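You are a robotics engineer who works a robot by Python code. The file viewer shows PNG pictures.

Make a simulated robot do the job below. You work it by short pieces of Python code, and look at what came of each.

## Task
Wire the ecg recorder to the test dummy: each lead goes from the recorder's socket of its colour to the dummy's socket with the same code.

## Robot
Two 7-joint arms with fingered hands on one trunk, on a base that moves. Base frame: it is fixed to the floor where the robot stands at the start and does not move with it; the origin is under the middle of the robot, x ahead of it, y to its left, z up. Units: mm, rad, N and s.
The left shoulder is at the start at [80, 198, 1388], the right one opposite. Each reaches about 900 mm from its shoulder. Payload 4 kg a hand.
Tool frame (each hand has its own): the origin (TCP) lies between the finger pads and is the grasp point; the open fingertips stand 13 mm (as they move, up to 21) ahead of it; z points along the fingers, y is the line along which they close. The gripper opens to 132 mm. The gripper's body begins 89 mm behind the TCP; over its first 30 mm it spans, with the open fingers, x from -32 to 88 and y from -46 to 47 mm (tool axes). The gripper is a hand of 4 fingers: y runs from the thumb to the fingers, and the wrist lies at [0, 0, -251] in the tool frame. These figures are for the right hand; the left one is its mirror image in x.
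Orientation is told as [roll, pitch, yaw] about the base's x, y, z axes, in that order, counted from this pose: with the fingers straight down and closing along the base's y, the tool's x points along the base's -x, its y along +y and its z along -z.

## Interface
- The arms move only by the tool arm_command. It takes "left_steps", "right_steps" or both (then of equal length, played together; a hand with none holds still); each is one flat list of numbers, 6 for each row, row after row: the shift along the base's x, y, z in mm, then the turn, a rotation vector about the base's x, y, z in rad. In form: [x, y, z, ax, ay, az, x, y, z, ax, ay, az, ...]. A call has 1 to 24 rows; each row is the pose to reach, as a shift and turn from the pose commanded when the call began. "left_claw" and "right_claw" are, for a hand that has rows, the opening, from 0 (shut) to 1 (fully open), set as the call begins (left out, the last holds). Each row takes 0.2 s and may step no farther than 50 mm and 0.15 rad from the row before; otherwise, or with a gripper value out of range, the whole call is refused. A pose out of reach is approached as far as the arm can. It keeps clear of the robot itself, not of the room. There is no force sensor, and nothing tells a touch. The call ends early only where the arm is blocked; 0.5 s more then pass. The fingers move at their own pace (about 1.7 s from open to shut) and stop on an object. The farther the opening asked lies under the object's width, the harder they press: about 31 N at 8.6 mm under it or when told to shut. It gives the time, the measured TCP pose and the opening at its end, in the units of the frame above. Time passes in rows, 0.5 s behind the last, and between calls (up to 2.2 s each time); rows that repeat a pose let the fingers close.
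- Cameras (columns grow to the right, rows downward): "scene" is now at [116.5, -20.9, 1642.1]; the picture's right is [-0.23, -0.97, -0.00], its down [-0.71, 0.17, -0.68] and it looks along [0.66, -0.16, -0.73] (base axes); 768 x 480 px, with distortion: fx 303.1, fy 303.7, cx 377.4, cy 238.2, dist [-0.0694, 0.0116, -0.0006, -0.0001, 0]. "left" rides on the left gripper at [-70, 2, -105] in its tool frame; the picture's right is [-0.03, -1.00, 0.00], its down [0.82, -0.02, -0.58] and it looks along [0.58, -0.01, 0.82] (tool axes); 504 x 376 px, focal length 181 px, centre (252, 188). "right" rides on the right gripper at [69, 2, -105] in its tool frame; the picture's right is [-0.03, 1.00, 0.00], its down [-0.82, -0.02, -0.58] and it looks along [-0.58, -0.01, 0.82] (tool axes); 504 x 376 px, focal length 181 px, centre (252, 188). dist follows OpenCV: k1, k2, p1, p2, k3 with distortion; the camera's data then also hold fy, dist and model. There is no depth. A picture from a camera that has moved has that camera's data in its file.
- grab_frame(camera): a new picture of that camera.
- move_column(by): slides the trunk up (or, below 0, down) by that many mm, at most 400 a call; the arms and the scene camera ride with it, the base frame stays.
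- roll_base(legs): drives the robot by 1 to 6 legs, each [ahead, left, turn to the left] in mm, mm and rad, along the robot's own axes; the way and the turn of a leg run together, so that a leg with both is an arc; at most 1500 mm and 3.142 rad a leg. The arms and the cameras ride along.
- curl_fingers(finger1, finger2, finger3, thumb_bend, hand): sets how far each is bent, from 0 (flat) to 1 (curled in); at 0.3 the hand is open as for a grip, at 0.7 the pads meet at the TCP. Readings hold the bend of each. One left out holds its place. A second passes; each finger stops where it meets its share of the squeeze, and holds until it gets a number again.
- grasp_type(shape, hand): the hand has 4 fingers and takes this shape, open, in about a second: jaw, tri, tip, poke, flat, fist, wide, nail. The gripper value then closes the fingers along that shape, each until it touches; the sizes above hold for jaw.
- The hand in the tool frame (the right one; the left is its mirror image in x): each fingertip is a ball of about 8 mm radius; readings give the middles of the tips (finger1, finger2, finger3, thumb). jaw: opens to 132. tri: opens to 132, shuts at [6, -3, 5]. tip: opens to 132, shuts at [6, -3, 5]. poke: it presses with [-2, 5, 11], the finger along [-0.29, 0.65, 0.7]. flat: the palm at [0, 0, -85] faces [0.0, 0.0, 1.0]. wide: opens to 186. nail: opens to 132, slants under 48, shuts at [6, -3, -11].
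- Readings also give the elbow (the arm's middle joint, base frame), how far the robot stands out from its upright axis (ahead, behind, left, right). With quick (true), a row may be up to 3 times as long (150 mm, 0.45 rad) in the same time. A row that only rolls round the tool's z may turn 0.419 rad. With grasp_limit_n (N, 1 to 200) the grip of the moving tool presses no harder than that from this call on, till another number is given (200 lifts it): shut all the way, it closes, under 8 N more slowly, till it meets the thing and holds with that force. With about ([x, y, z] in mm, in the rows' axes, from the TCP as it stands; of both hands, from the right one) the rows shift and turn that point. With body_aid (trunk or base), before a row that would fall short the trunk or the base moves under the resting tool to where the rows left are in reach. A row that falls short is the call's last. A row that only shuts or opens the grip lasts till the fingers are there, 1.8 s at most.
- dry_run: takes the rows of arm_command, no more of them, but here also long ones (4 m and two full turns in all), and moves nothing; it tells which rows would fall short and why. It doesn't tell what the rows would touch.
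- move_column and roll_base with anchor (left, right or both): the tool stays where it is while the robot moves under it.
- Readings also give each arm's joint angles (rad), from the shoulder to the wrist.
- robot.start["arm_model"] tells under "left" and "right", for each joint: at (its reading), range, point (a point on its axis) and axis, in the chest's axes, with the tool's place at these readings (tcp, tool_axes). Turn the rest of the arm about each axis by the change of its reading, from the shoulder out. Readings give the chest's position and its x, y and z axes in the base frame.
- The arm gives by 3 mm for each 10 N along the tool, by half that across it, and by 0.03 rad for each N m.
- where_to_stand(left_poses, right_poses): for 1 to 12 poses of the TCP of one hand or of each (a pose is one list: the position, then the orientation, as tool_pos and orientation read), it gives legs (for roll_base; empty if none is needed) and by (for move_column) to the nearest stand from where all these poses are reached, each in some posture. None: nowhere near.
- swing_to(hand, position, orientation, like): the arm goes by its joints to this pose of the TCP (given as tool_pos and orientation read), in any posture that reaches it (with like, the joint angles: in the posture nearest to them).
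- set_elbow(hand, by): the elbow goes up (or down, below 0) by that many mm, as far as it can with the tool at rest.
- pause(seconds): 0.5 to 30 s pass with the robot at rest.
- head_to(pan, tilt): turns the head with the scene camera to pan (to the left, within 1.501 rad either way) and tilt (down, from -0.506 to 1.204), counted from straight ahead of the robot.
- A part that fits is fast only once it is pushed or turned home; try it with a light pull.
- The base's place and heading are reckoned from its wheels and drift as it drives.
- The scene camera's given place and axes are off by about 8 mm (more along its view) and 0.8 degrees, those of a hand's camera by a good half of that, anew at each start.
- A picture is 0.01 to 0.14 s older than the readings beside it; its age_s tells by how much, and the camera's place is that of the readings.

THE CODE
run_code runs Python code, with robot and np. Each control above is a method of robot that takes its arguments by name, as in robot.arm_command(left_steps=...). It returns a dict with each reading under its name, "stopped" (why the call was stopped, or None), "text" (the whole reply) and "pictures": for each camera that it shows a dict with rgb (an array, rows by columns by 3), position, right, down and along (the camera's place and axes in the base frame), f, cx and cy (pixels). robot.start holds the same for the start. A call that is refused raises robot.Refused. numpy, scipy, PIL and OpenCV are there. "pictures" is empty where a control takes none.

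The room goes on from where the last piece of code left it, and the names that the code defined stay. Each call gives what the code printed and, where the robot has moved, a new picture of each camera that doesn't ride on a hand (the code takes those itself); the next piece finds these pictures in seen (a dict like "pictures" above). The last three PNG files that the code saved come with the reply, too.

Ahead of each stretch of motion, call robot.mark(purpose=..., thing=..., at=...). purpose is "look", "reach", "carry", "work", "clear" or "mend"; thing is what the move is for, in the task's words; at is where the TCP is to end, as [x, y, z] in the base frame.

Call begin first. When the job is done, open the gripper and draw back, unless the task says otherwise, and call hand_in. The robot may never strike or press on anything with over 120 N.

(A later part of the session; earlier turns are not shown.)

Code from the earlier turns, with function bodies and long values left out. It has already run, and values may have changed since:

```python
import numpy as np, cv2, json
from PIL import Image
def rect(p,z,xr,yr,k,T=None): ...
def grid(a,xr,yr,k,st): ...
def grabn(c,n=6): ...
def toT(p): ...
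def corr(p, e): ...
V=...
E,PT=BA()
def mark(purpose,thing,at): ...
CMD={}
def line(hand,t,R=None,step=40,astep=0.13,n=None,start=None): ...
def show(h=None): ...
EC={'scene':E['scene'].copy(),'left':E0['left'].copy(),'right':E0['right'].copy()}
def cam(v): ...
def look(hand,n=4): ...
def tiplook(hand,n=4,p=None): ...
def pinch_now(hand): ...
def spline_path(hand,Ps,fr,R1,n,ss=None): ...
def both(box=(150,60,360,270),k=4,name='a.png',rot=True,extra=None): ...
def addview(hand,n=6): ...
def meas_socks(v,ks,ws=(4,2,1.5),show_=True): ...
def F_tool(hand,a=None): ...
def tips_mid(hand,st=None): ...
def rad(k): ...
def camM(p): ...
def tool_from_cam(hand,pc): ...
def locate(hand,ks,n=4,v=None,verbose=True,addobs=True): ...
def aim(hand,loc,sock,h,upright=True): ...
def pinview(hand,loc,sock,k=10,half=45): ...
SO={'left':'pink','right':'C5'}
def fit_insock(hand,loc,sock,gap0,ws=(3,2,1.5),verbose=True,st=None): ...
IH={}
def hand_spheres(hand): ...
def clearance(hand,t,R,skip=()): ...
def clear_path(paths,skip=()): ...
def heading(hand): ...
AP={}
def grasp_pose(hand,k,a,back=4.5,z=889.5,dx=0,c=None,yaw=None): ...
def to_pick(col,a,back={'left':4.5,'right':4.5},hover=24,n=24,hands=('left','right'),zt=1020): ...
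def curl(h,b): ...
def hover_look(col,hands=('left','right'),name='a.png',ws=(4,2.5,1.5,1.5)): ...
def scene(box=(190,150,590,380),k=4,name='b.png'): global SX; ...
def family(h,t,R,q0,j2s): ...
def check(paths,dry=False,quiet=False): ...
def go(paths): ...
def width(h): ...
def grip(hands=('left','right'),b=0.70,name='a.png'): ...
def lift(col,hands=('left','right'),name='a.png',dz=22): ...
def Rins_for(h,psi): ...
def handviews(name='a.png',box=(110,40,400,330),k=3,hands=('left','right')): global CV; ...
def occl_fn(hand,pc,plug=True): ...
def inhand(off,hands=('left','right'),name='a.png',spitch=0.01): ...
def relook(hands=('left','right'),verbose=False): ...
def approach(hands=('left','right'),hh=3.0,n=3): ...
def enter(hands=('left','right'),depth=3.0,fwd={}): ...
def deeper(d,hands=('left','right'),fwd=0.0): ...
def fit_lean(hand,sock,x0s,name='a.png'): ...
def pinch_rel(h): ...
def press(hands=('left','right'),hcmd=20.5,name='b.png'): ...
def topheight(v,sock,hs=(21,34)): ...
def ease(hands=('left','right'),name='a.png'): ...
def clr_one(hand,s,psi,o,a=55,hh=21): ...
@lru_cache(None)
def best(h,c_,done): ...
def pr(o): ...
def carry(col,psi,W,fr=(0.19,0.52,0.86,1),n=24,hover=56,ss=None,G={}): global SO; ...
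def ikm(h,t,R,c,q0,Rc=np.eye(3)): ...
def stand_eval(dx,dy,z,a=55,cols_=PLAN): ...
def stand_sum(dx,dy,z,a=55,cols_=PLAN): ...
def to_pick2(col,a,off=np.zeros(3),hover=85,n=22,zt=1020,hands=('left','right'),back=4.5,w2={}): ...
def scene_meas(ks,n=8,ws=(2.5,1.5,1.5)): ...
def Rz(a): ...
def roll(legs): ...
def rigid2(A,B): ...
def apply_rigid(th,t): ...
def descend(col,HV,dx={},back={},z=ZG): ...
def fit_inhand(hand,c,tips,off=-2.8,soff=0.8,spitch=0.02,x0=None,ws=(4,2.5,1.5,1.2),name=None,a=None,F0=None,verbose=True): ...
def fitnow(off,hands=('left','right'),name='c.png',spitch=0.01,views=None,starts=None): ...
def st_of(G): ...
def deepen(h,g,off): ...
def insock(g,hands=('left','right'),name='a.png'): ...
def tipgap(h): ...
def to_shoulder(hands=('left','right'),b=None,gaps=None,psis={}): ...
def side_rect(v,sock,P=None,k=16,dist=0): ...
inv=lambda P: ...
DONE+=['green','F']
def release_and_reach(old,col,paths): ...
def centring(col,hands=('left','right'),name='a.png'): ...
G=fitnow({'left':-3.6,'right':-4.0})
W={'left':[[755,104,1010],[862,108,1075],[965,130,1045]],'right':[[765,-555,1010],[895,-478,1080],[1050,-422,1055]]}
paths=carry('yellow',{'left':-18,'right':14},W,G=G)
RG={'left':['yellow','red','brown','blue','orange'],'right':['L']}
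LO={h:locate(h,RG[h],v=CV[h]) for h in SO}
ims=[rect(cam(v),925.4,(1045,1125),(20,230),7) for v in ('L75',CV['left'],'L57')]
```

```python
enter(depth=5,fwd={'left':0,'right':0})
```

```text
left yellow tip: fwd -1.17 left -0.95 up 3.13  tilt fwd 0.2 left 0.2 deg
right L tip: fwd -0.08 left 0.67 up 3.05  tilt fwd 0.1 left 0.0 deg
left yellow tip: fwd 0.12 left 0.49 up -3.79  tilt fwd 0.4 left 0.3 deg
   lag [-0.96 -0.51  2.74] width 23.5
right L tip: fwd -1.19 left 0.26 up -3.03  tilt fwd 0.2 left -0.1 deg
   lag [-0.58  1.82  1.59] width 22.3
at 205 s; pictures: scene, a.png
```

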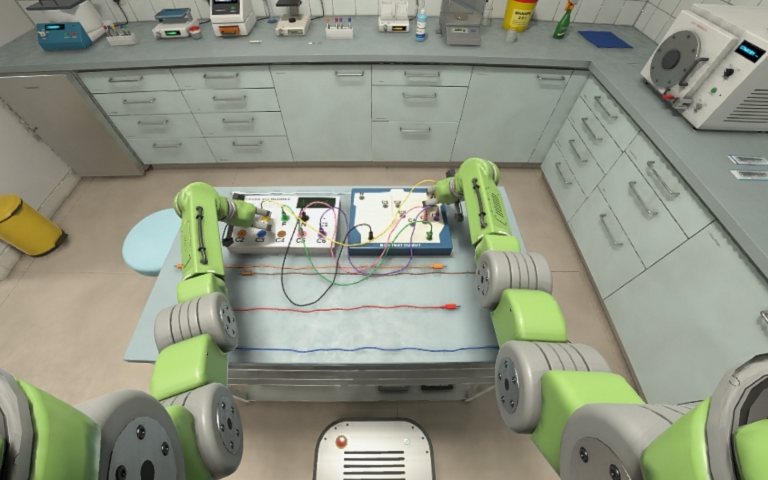

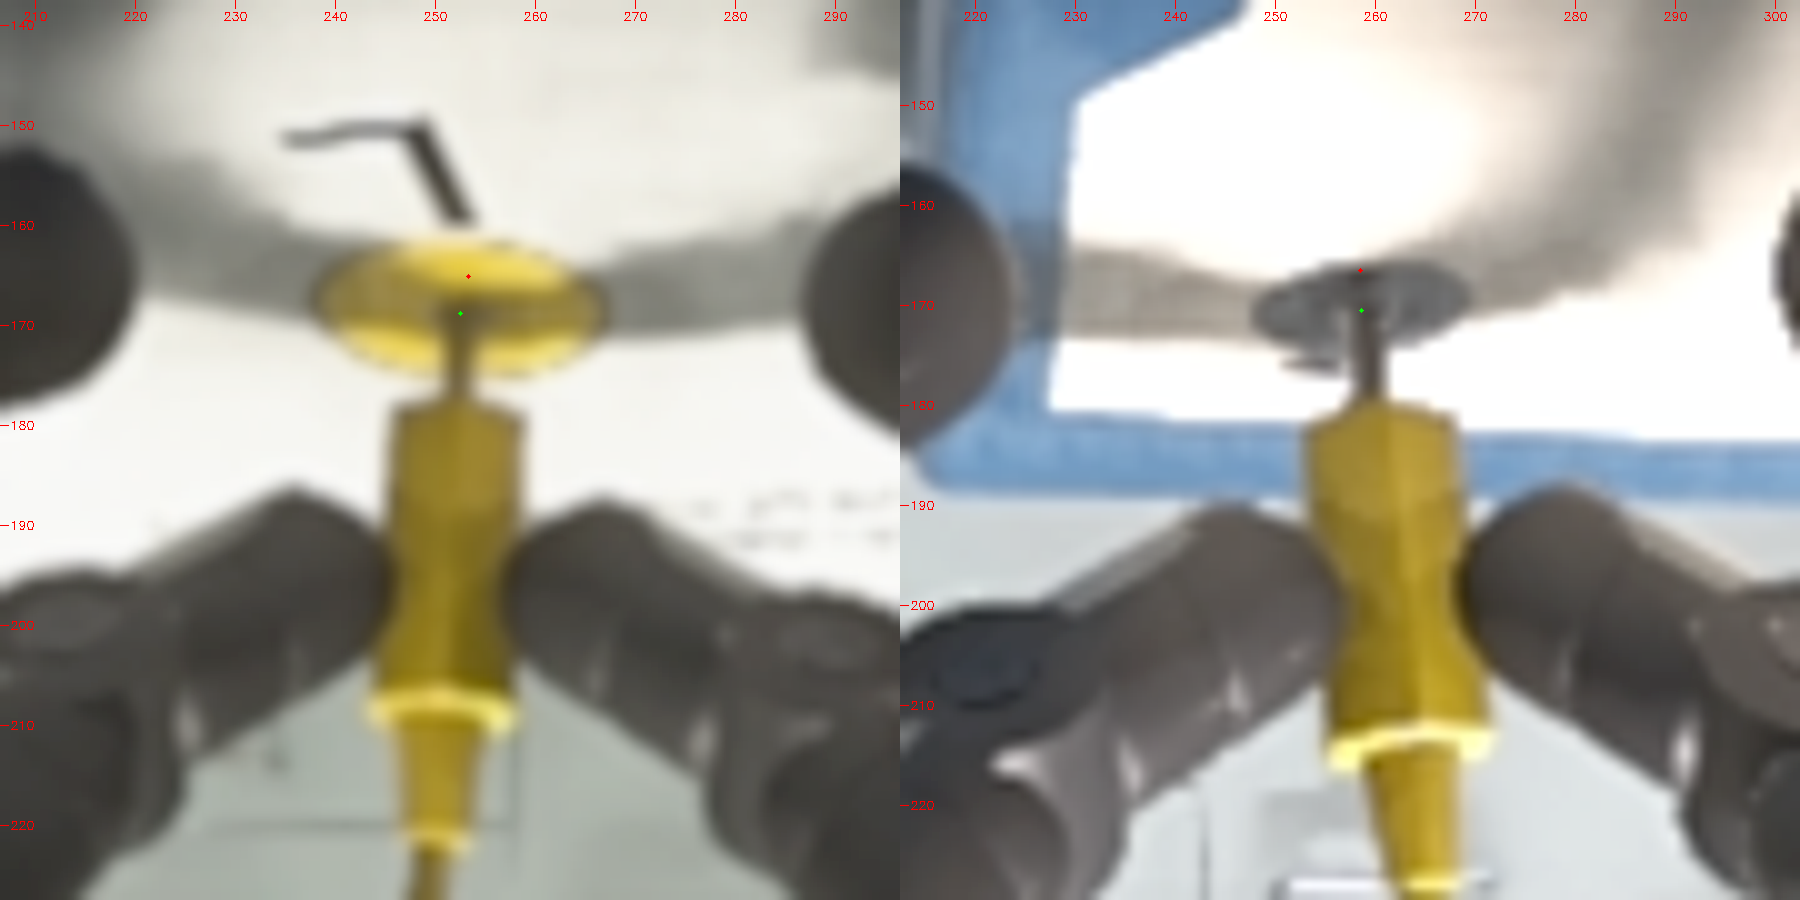

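```python
def deeper(d,hands=('left','right'),gain=0.8):
    paths={}
    for h in hands:
        r=LO[h]['t']+LO[h]['R']@IH[h]['tip']-PT['s_'+SO[h]]; c=-r*[1,1,0]*gain+heading(h)*0.2; dd=d[h] if isinstance(d,dict) else d
        a_=line(h,CMD[h][0]+c+[0,0,-1],n=1); paths[h]=a_+line(h,CMD[h][0]+c+[0,0,-dd],n=2,start=a_[-1])
    go(paths); relook(hands)
    for h in hands: aim(h,LO[h],SO[h],3.0); print('   lag',LO[h]['t']-CMD[h][0],'width %.1f'%width(h))
    GAP={h:tipgap(h) for h in hands}; print(GAP); insock(GAP,hands)
deeper(4.5)
```

```text
left yellow tip: fwd 1.02 left 0.41 up -7.20  tilt fwd 0.4 left 0.4 deg
   lag [-0.11 -0.55  3.84] width 23.5
right L tip: fwd 1.17 left 0.25 up -7.93  tilt fwd 0.2 left 0.0 deg
   lag [0.5  2.3  1.17] width 22.3
{'left': np.float64(6.795712635886616), 'right': np.float64(6.0745648777782435)}
left yellow gap 5.03 pitch,yaw,roll [ 0.03  0.24 -0.15] side -0.03 | pinch fwd -3.2 left -0.3 up 23.1 width 23.5
right L gap 5.35 pitch,yaw,roll [ 0.11  0.15 -1.37] side -0.65 | pinch fwd -2.9 left 0.0 up 21.8 width 22.3
at 206 s; pictures: scene, a.png
```

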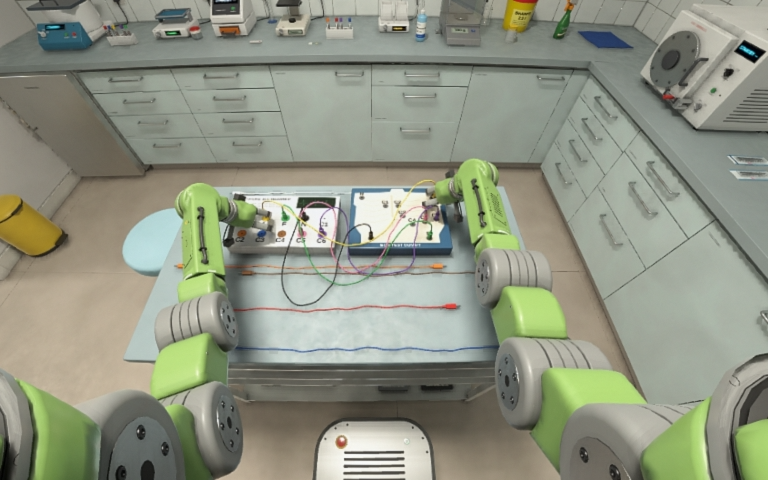

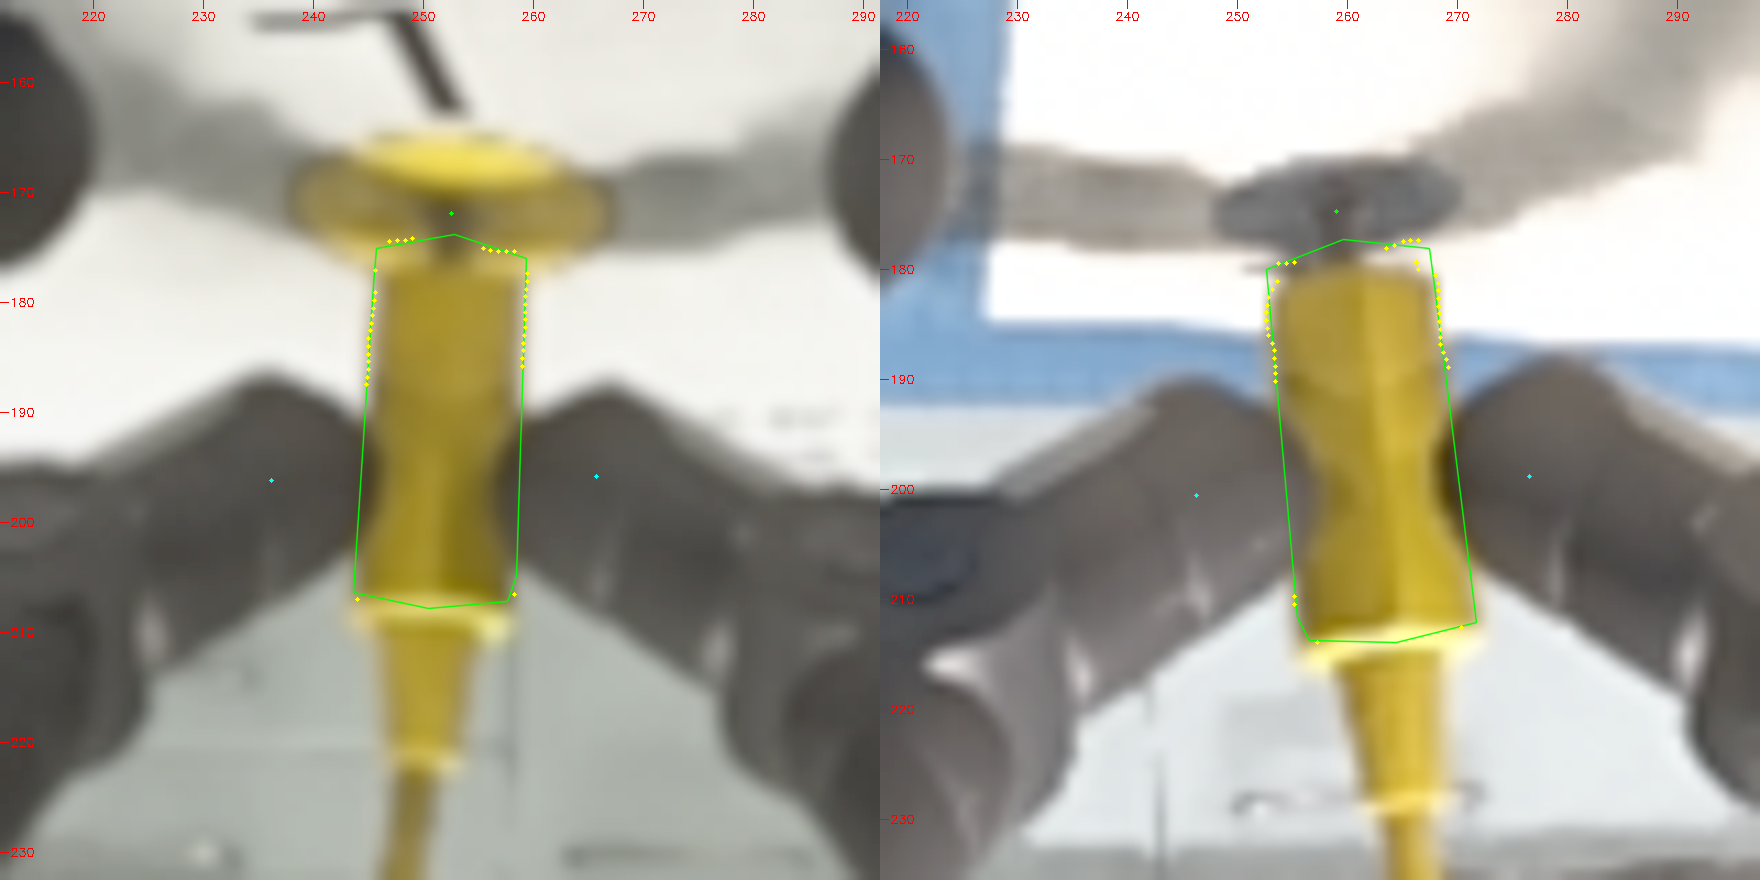

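```python
to_shoulder(b=33,gaps={'left':7.0,'right':6.5},psis={'left':-18,'right':14})
```

```text
left pinch [-0.06 -1.07 40.65]
right pinch [-0.07  0.13 38.66]
left yellow gap 6.81 pitch,yaw,roll [ 0.05 -0.97  2.85] side -0.02 | pinch fwd -0.2 left -1.1 up 40.5 width 36.0
right L gap 7.51 pitch,yaw,roll [ 4.15 -0.2  -2.63] side -0.52 | pinch fwd -0.6 left 0.3 up 39.2 width 34.9
at 209 s; pictures: scene, a.png
```

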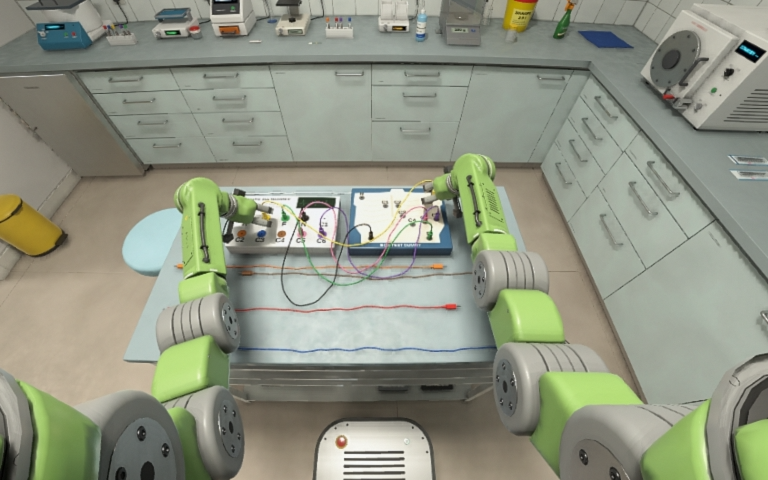

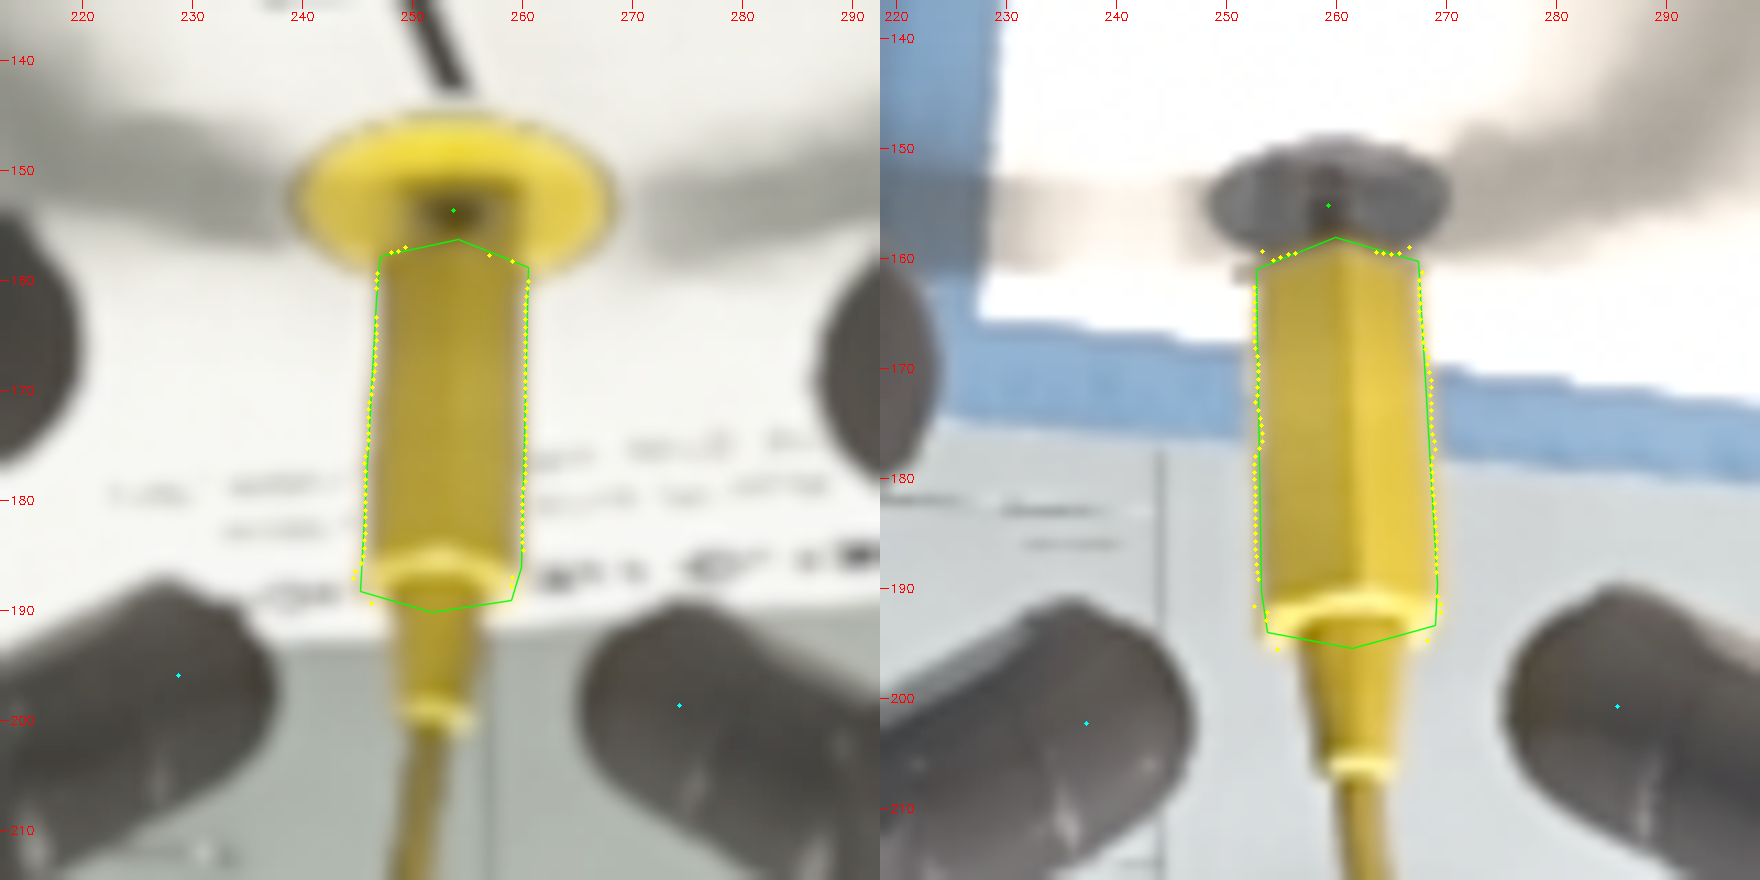

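```python
def ease(hands=('left','right'),name='a.png',up=5.2):
    pv={h:LO[h]['v'] for h in hands}; print('pressed',[topheight(pv[h],SO[h]) for h in hands])
    paths={h:line(h,CMD[h][0]+[0,0,(LO[h]['t']-CMD[h][0])[2]+up],n=3) for h in hands}; go(paths); relook(hands)
    print('pulled',[topheight(LO[h]['v'],SO[h]) for h in hands],[pinch_rel(h)[1] for h in hands])
    Image.fromarray(np.hstack([side_rect(v,SO[h],k=14) for h in hands for v in (pv[h],LO[h]['v'])])).save(name)
press()
print([topheight(LO[h]['v'],SO[h]) for h in SO])
```

```text
[17.8, 17.1]
left pinch [ 1.56  0.78 29.66] lag 10.9
right pinch [ 1.62 -0.88 28.98] lag 8.8
left yellow gap 0.01 pitch,yaw,roll [0.1  0.62 0.51] side -0.20 | pinch fwd 1.1 left 0.7 up 30.5 width 17.8
right L gap -2.02 pitch,yaw,roll [ 0.65 -0.33 -2.24] side -0.19 | pinch fwd 0.9 left -0.5 up 30.4 width 19.9
[25.6, 25.8]
at 213 s; pictures: scene, b.png
```

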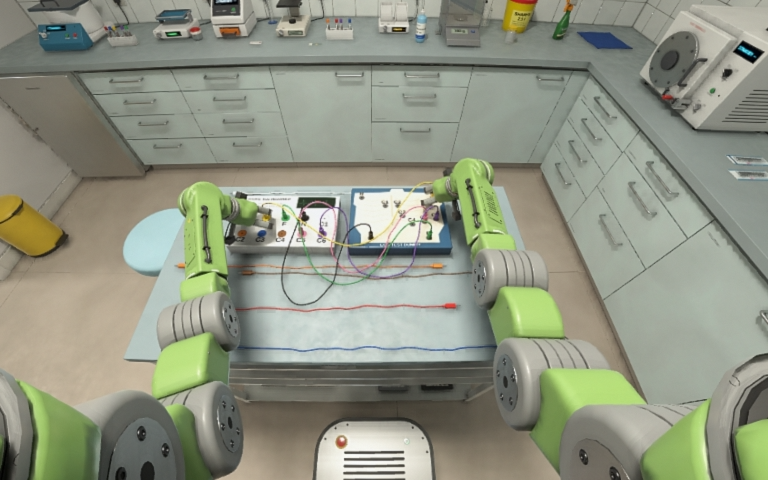

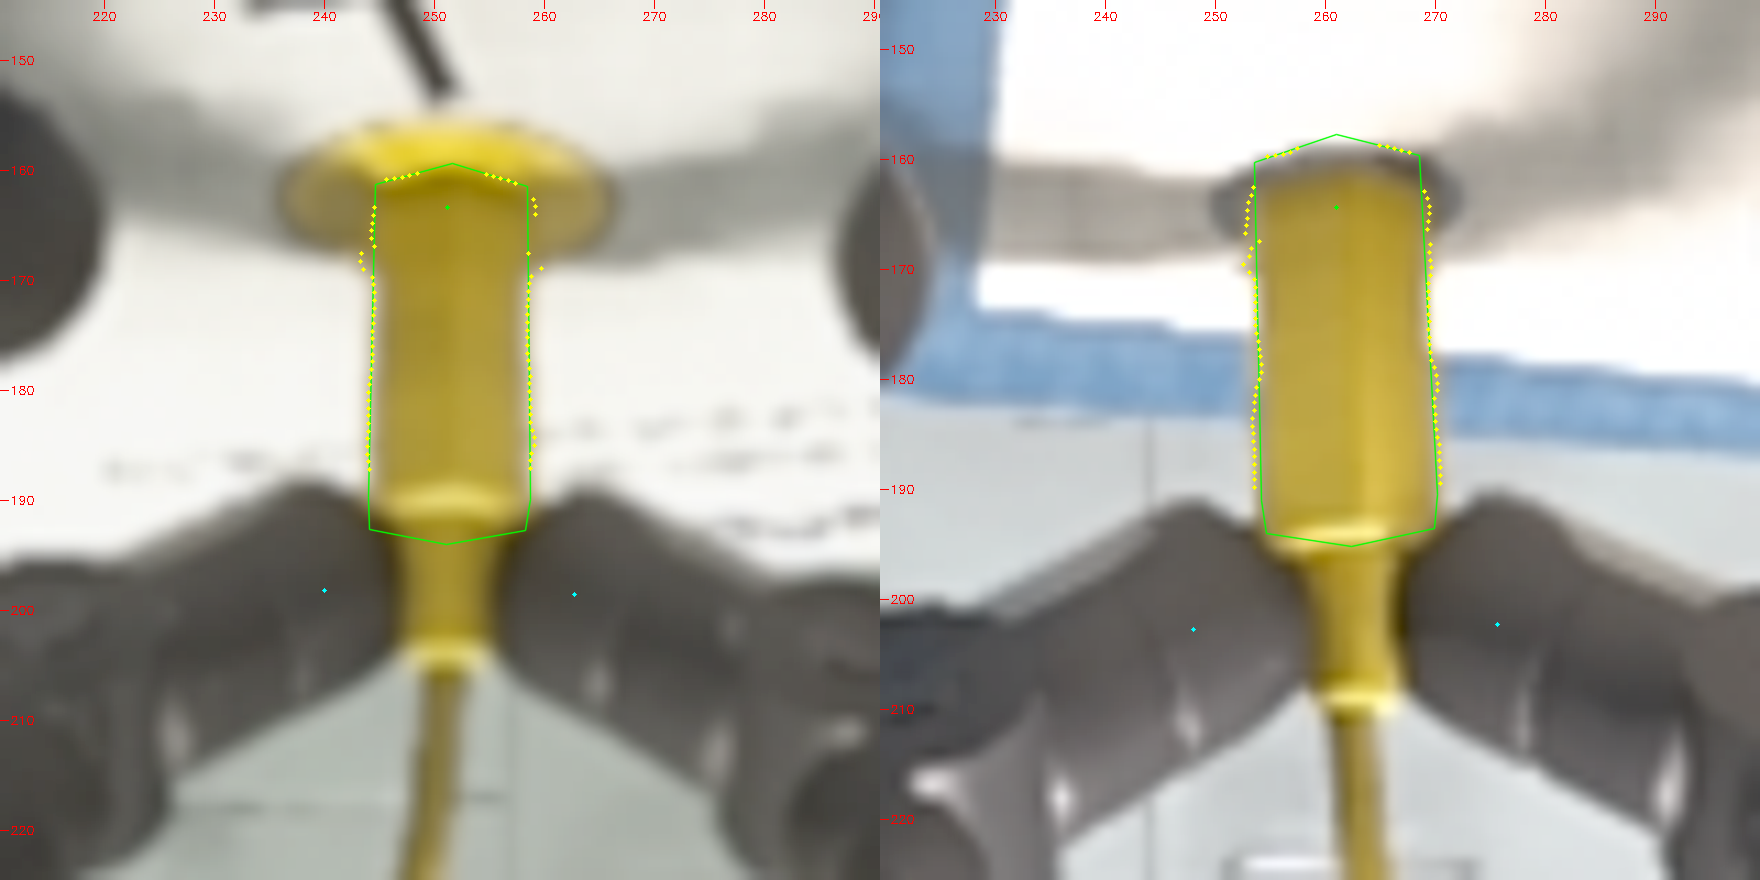

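```python
ease()
paths=to_pick('blue',np.radians(57),n=24,hover=20,zt=1040)
clear_path(paths,skip=('yellow','L')); print(check(paths))
scene((280,150,470,290),9)
```

```text
pressed [25.6, 25.8]
pulled [25.9, 25.4] [array([-0.97,  0.87, 38.51]), array([-0.97, -0.23, 32.55])]
left {'table': '21@23', 'box': '31@0', 'plugs': '40@0'}
right {'table': '21@23', 'box': '31@0', 'plugs': '23@1'}
hands apart 215
left 24 step 27 0.128 ik 0.2 min [-0.16 -0.87  0.8   0.65 -0.29 -2.39 -2.32] max [ 0.39  0.23  1.35  1.49  0.8  -1.46 -1.82] end [-0.16 -0.77  0.95  1.3  -0.29 -2.06 -2.29] | trunk margin 13 row 16
right 24 step 35 0.130 ik 0.0 min [-0.12 -0.89  0.56  0.48 -0.34 -2.41 -2.4 ] max [ 0.08  0.53  1.37  1.46  0.59 -1.21 -1.57] end [-0.12 -0.79  0.99  1.28 -0.34 -1.97 -2.36] | trunk margin 13 row 18
True
at 215 s; pictures: scene, a.png, b.png
```

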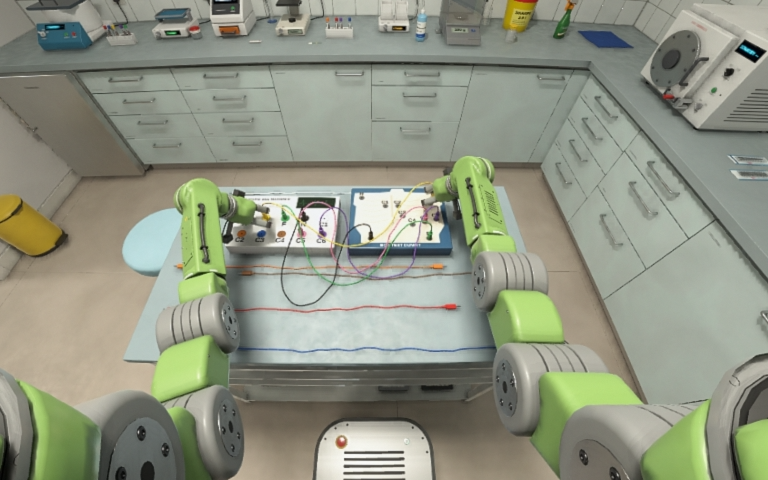

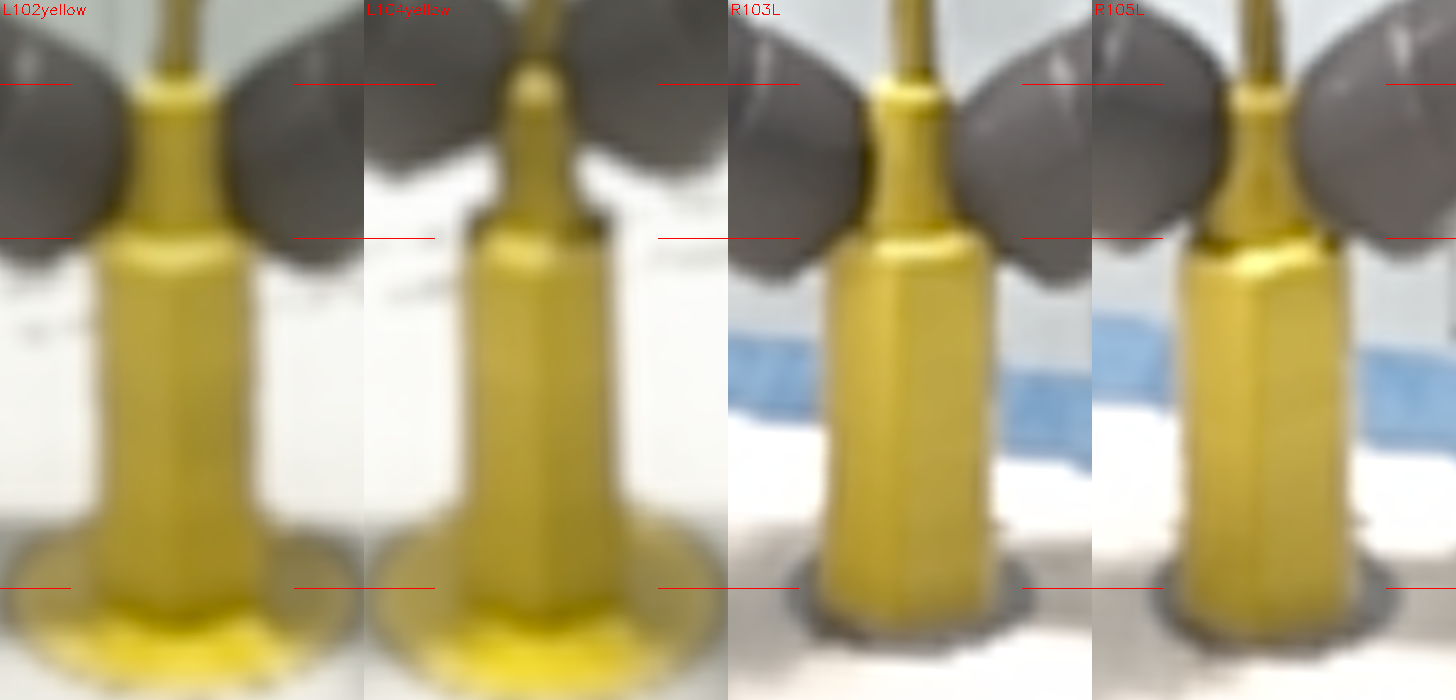

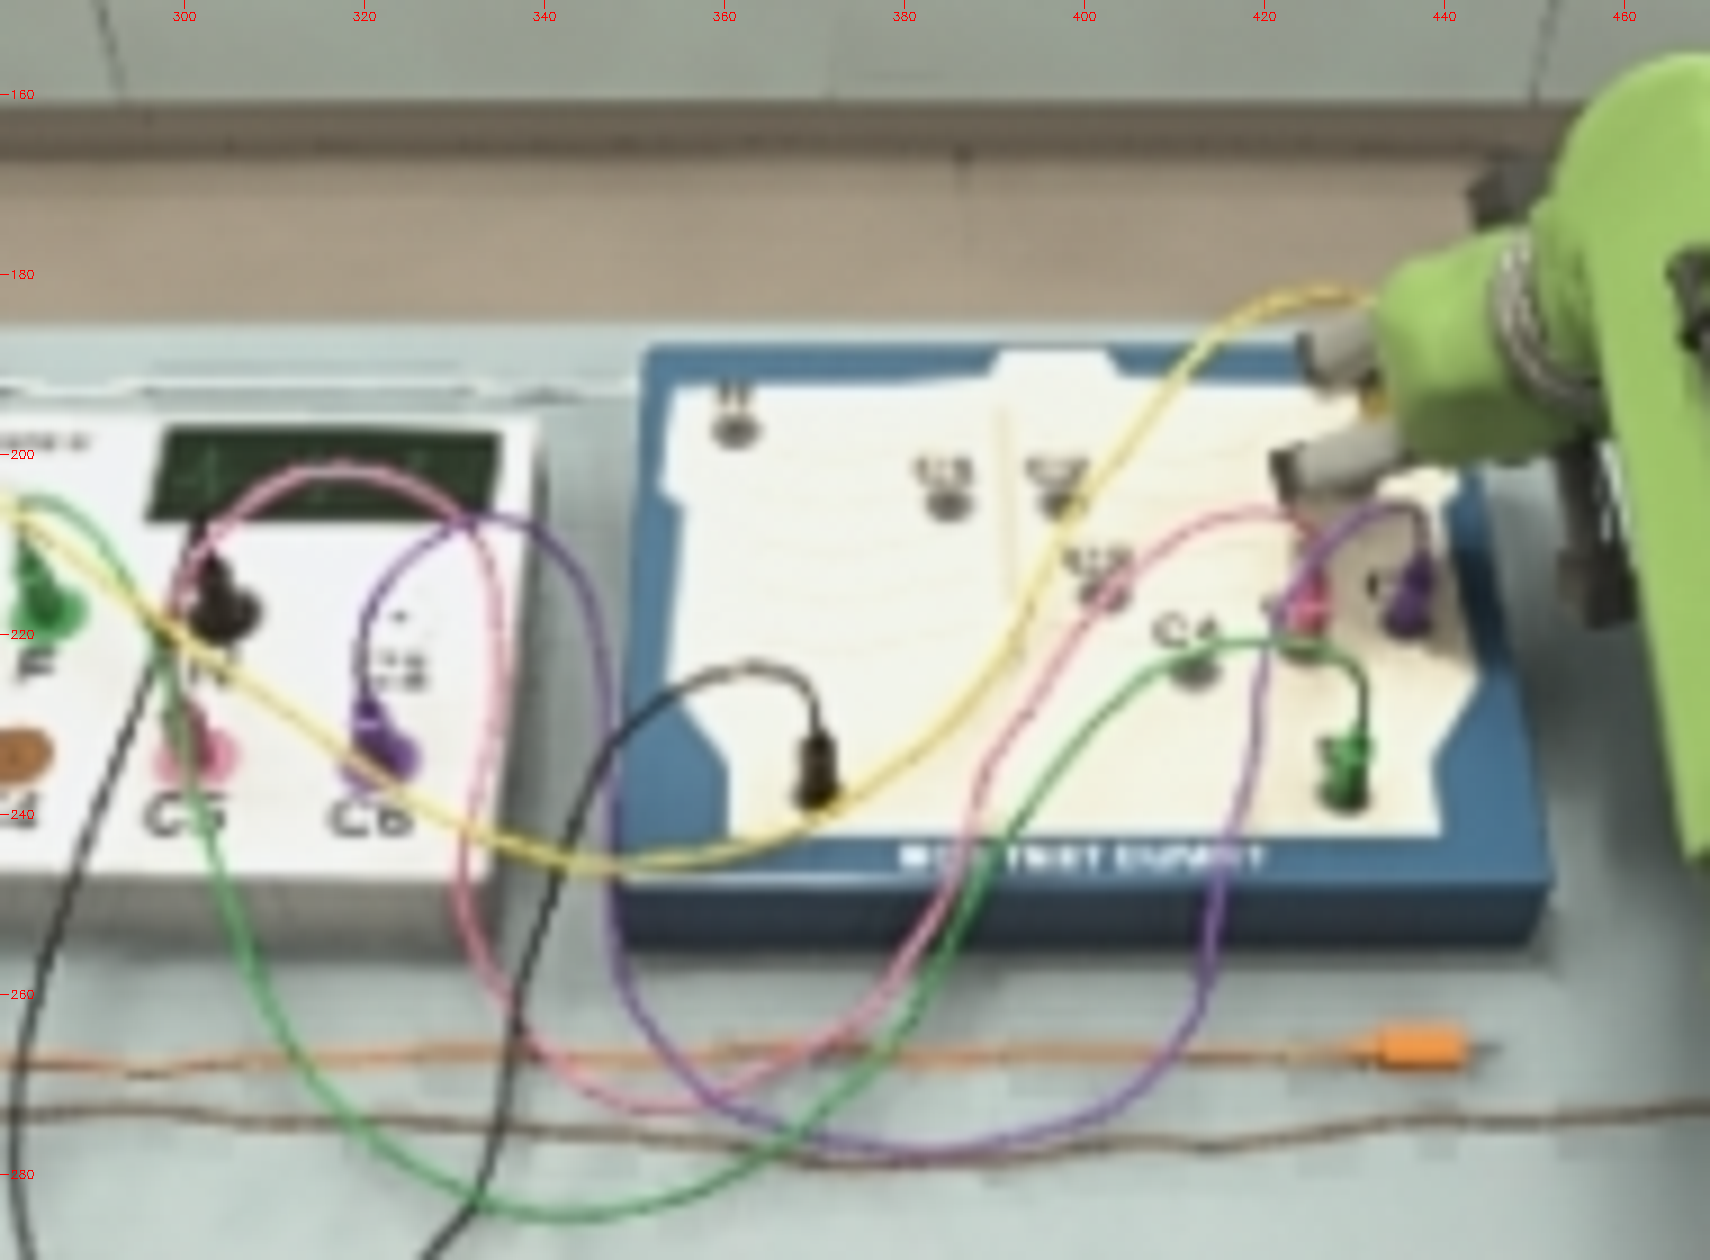

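```python
DONE+=['yellow','L']
def to_pick(col,a,back=4.5,hover=20,n=24,hands=('left','right'),zt=1020,w1s={},w2s={},h3=75,ss=[0.13,0.48,0.84,1],fr=[0.04,0.5,0.95,1]):
    paths={}
    for h in hands:
        k='p_'+col+h[0].upper(); AP[h]=a[h] if isinstance(a,dict) else a; P,R=grasp_pose(h,k,AP[h],back); P0=pinch_now(h); fw=heading(h)
        b_,u_=w1s.get(h,(35,30)); w1=P0-fw*b_+[0,0,u_]; w3=P+[0,0,h3]; w2=(w1+w3)/2; w2[2]=zt; w2[0]=min(w2[0],860); w2=np.array(w2s.get(h,w2),float)
        paths[h]=spline_path(h,[w1,w2,w3,P+[0,0,hover]],fr,R,n,ss=ss)
    return paths
paths=to_pick('blue',np.radians(57),w1s={'right':(25,55)},w2s={'right':[880,-495,1060]},h3=60)
clear_path(paths,skip=('yellow','L')); assert check(paths,True)
release_and_reach('yellow','blue',paths)
HV=hover_look('blue'); show()
for h in HV: print(h,'lateral',(HV[h][0]-HV[h][2]-pinch_now(h))[0])
scene((210,160,470,320),7)
```

```text
left {'table': '21@23', 'box': '32@0', 'plugs': '40@0'}
right {'table': '21@23', 'box': '41@0', 'plugs': '34@0'}
hands apart 215
left 24 step 26 0.128 ik 0.4 min [-0.16 -0.85  0.8   0.65 -0.29 -2.31 -2.31] max [ 0.39  0.23  1.3   1.44  0.8  -1.46 -1.84] end [-0.16 -0.77  0.97  1.29 -0.29 -2.05 -2.28] | trunk margin 13 row 16
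right 24 step 39 0.131 ik 0.4 min [-0.12 -0.87  0.57  0.48 -0.34 -2.42 -2.38] max [ 0.08  0.54  1.37  1.41  0.6  -1.24 -1.54] end [-0.12 -0.8   1.    1.27 -0.34 -1.97 -2.36] | trunk margin 14 row 18
every row is in reach
left p_blueL shift [0.21 2.7  0.  ] yaw 89.3 res 0.30 n 70 bias [ 0.96 -1.22  0.91]
right p_blueR shift [-1.53 -0.54  0.  ] yaw -90.9 res 0.43 n 81 bias [-0.22  0.96  0.33]
left t [647.26 165.89 928.5 ] err [ 1.99 -2.37  1.18] [-1.84  0.   -6.43] q [-0.166, -0.78, 0.99, 1.272, -0.29, -2.047, -2.286] 
   w 40.4 [0.62, 0.65, 0.65, 0.4] [[-17.9, 27.1, -11.5], [17.8, 16.6, 5.6], [17.6, -16.3, 5.3], [-17.9, -28.1, -10.4]]
right t [ 643.39 -575.87  927.6 ] err [0.13 1.47 0.28] [ 0.84 -2.18 -0.08] q [-0.127, -0.813, 1.031, 1.243, -0.344, -1.962, -2.342] 
   w 41.5 [0.62, 0.65, 0.65, 0.4] [[18.5, 27.8, -10.1], [-17.2, 17.6, 4.8], [-18.2, -17.4, 6.2], [18.3, -29.2, -11.5]]
left lateral -0.7583184285183506
right lateral -1.2902649824706032
at 224 s; pictures: scene, a.png, b.png
```

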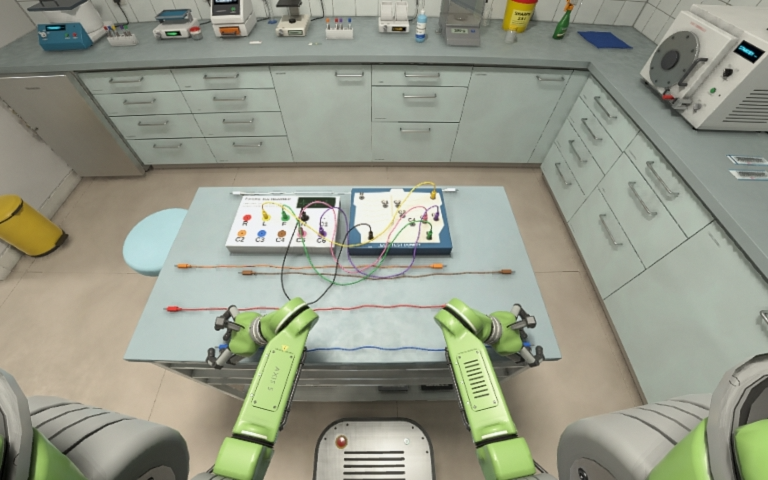

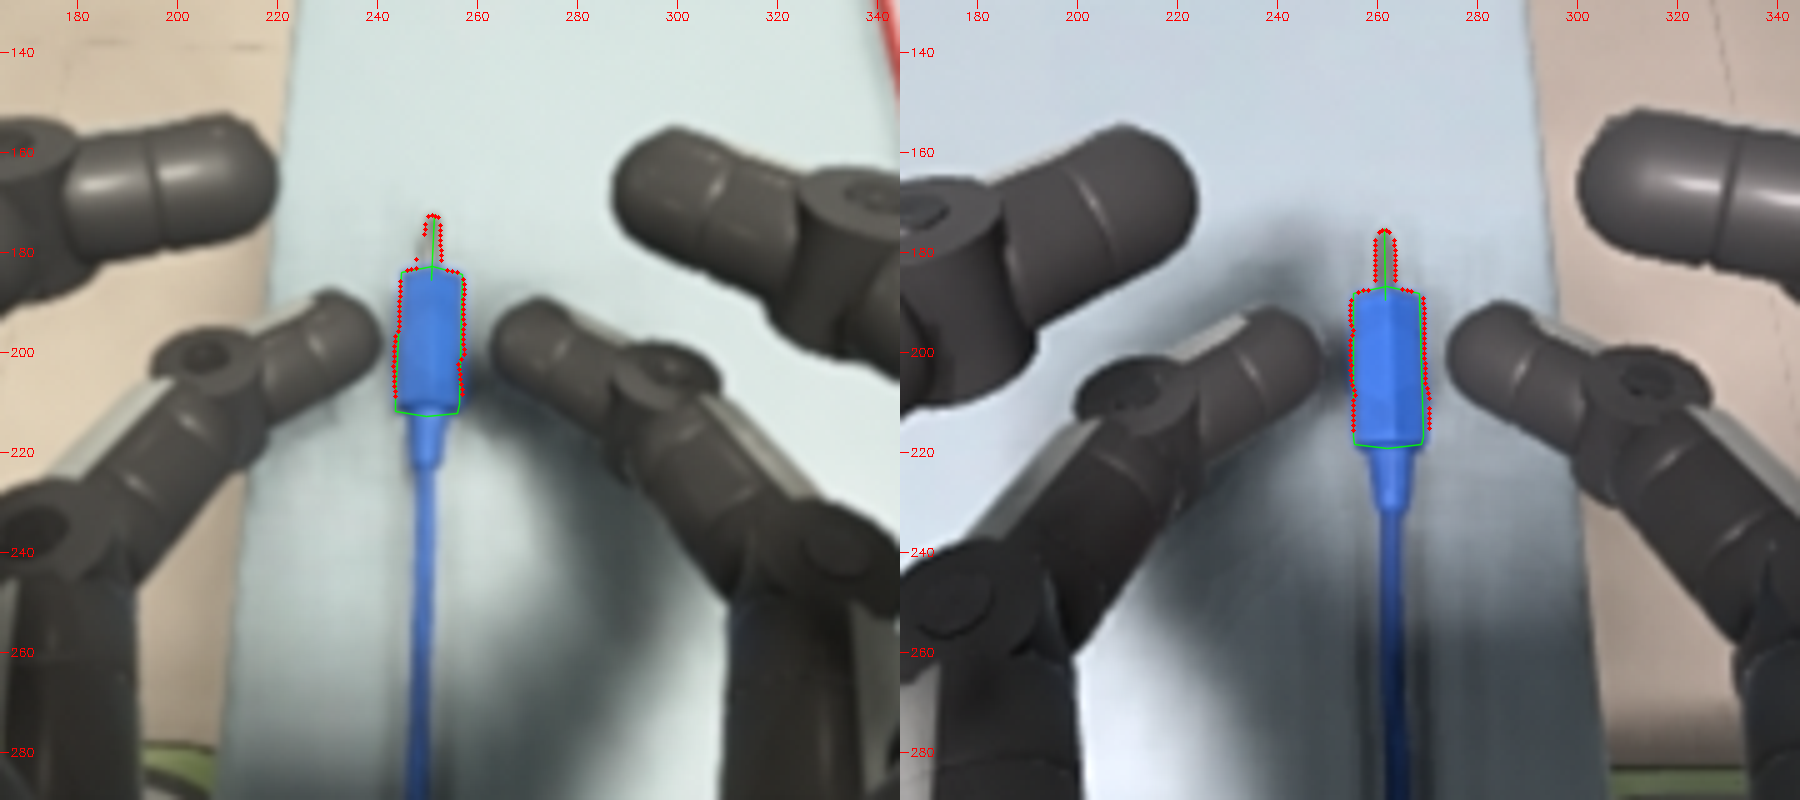

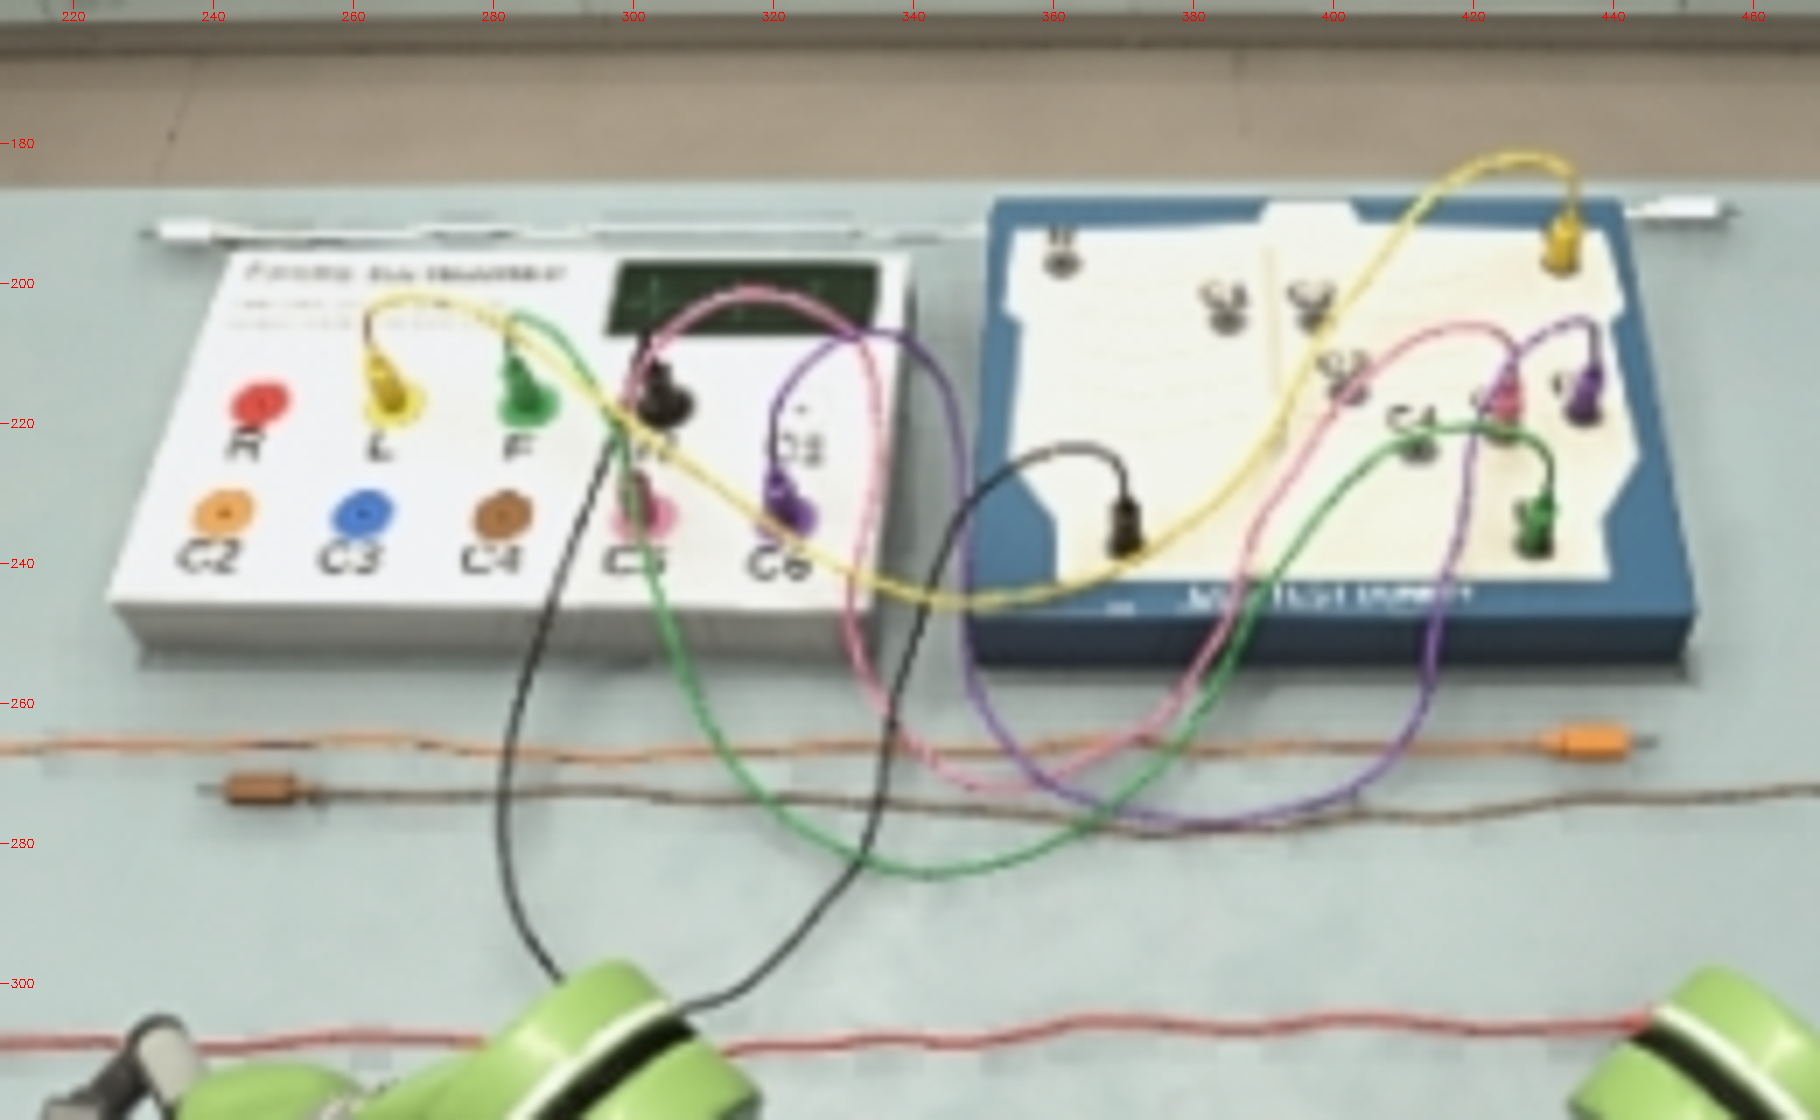

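```python
a=np.array(Image.fromarray(V['R105'][2]['rgb'][::-1,::-1]).resize((1512,1128),Image.BICUBIC)); Image.fromarray(a).save('a.png')
p=corr(toT(grabn('scene',16)),EC['scene']); SX=p
r_=rect(p,925.4,(900,1160),(-440,-120),5).astype(float); r_=np.clip((r_-150)*2.4,0,255).astype(np.uint8)
Image.fromarray(grid(r_,(900,1160),(-440,-120),5,20)).save('b.png')
```

```text
at 224 s; pictures: a.png, b.png
```

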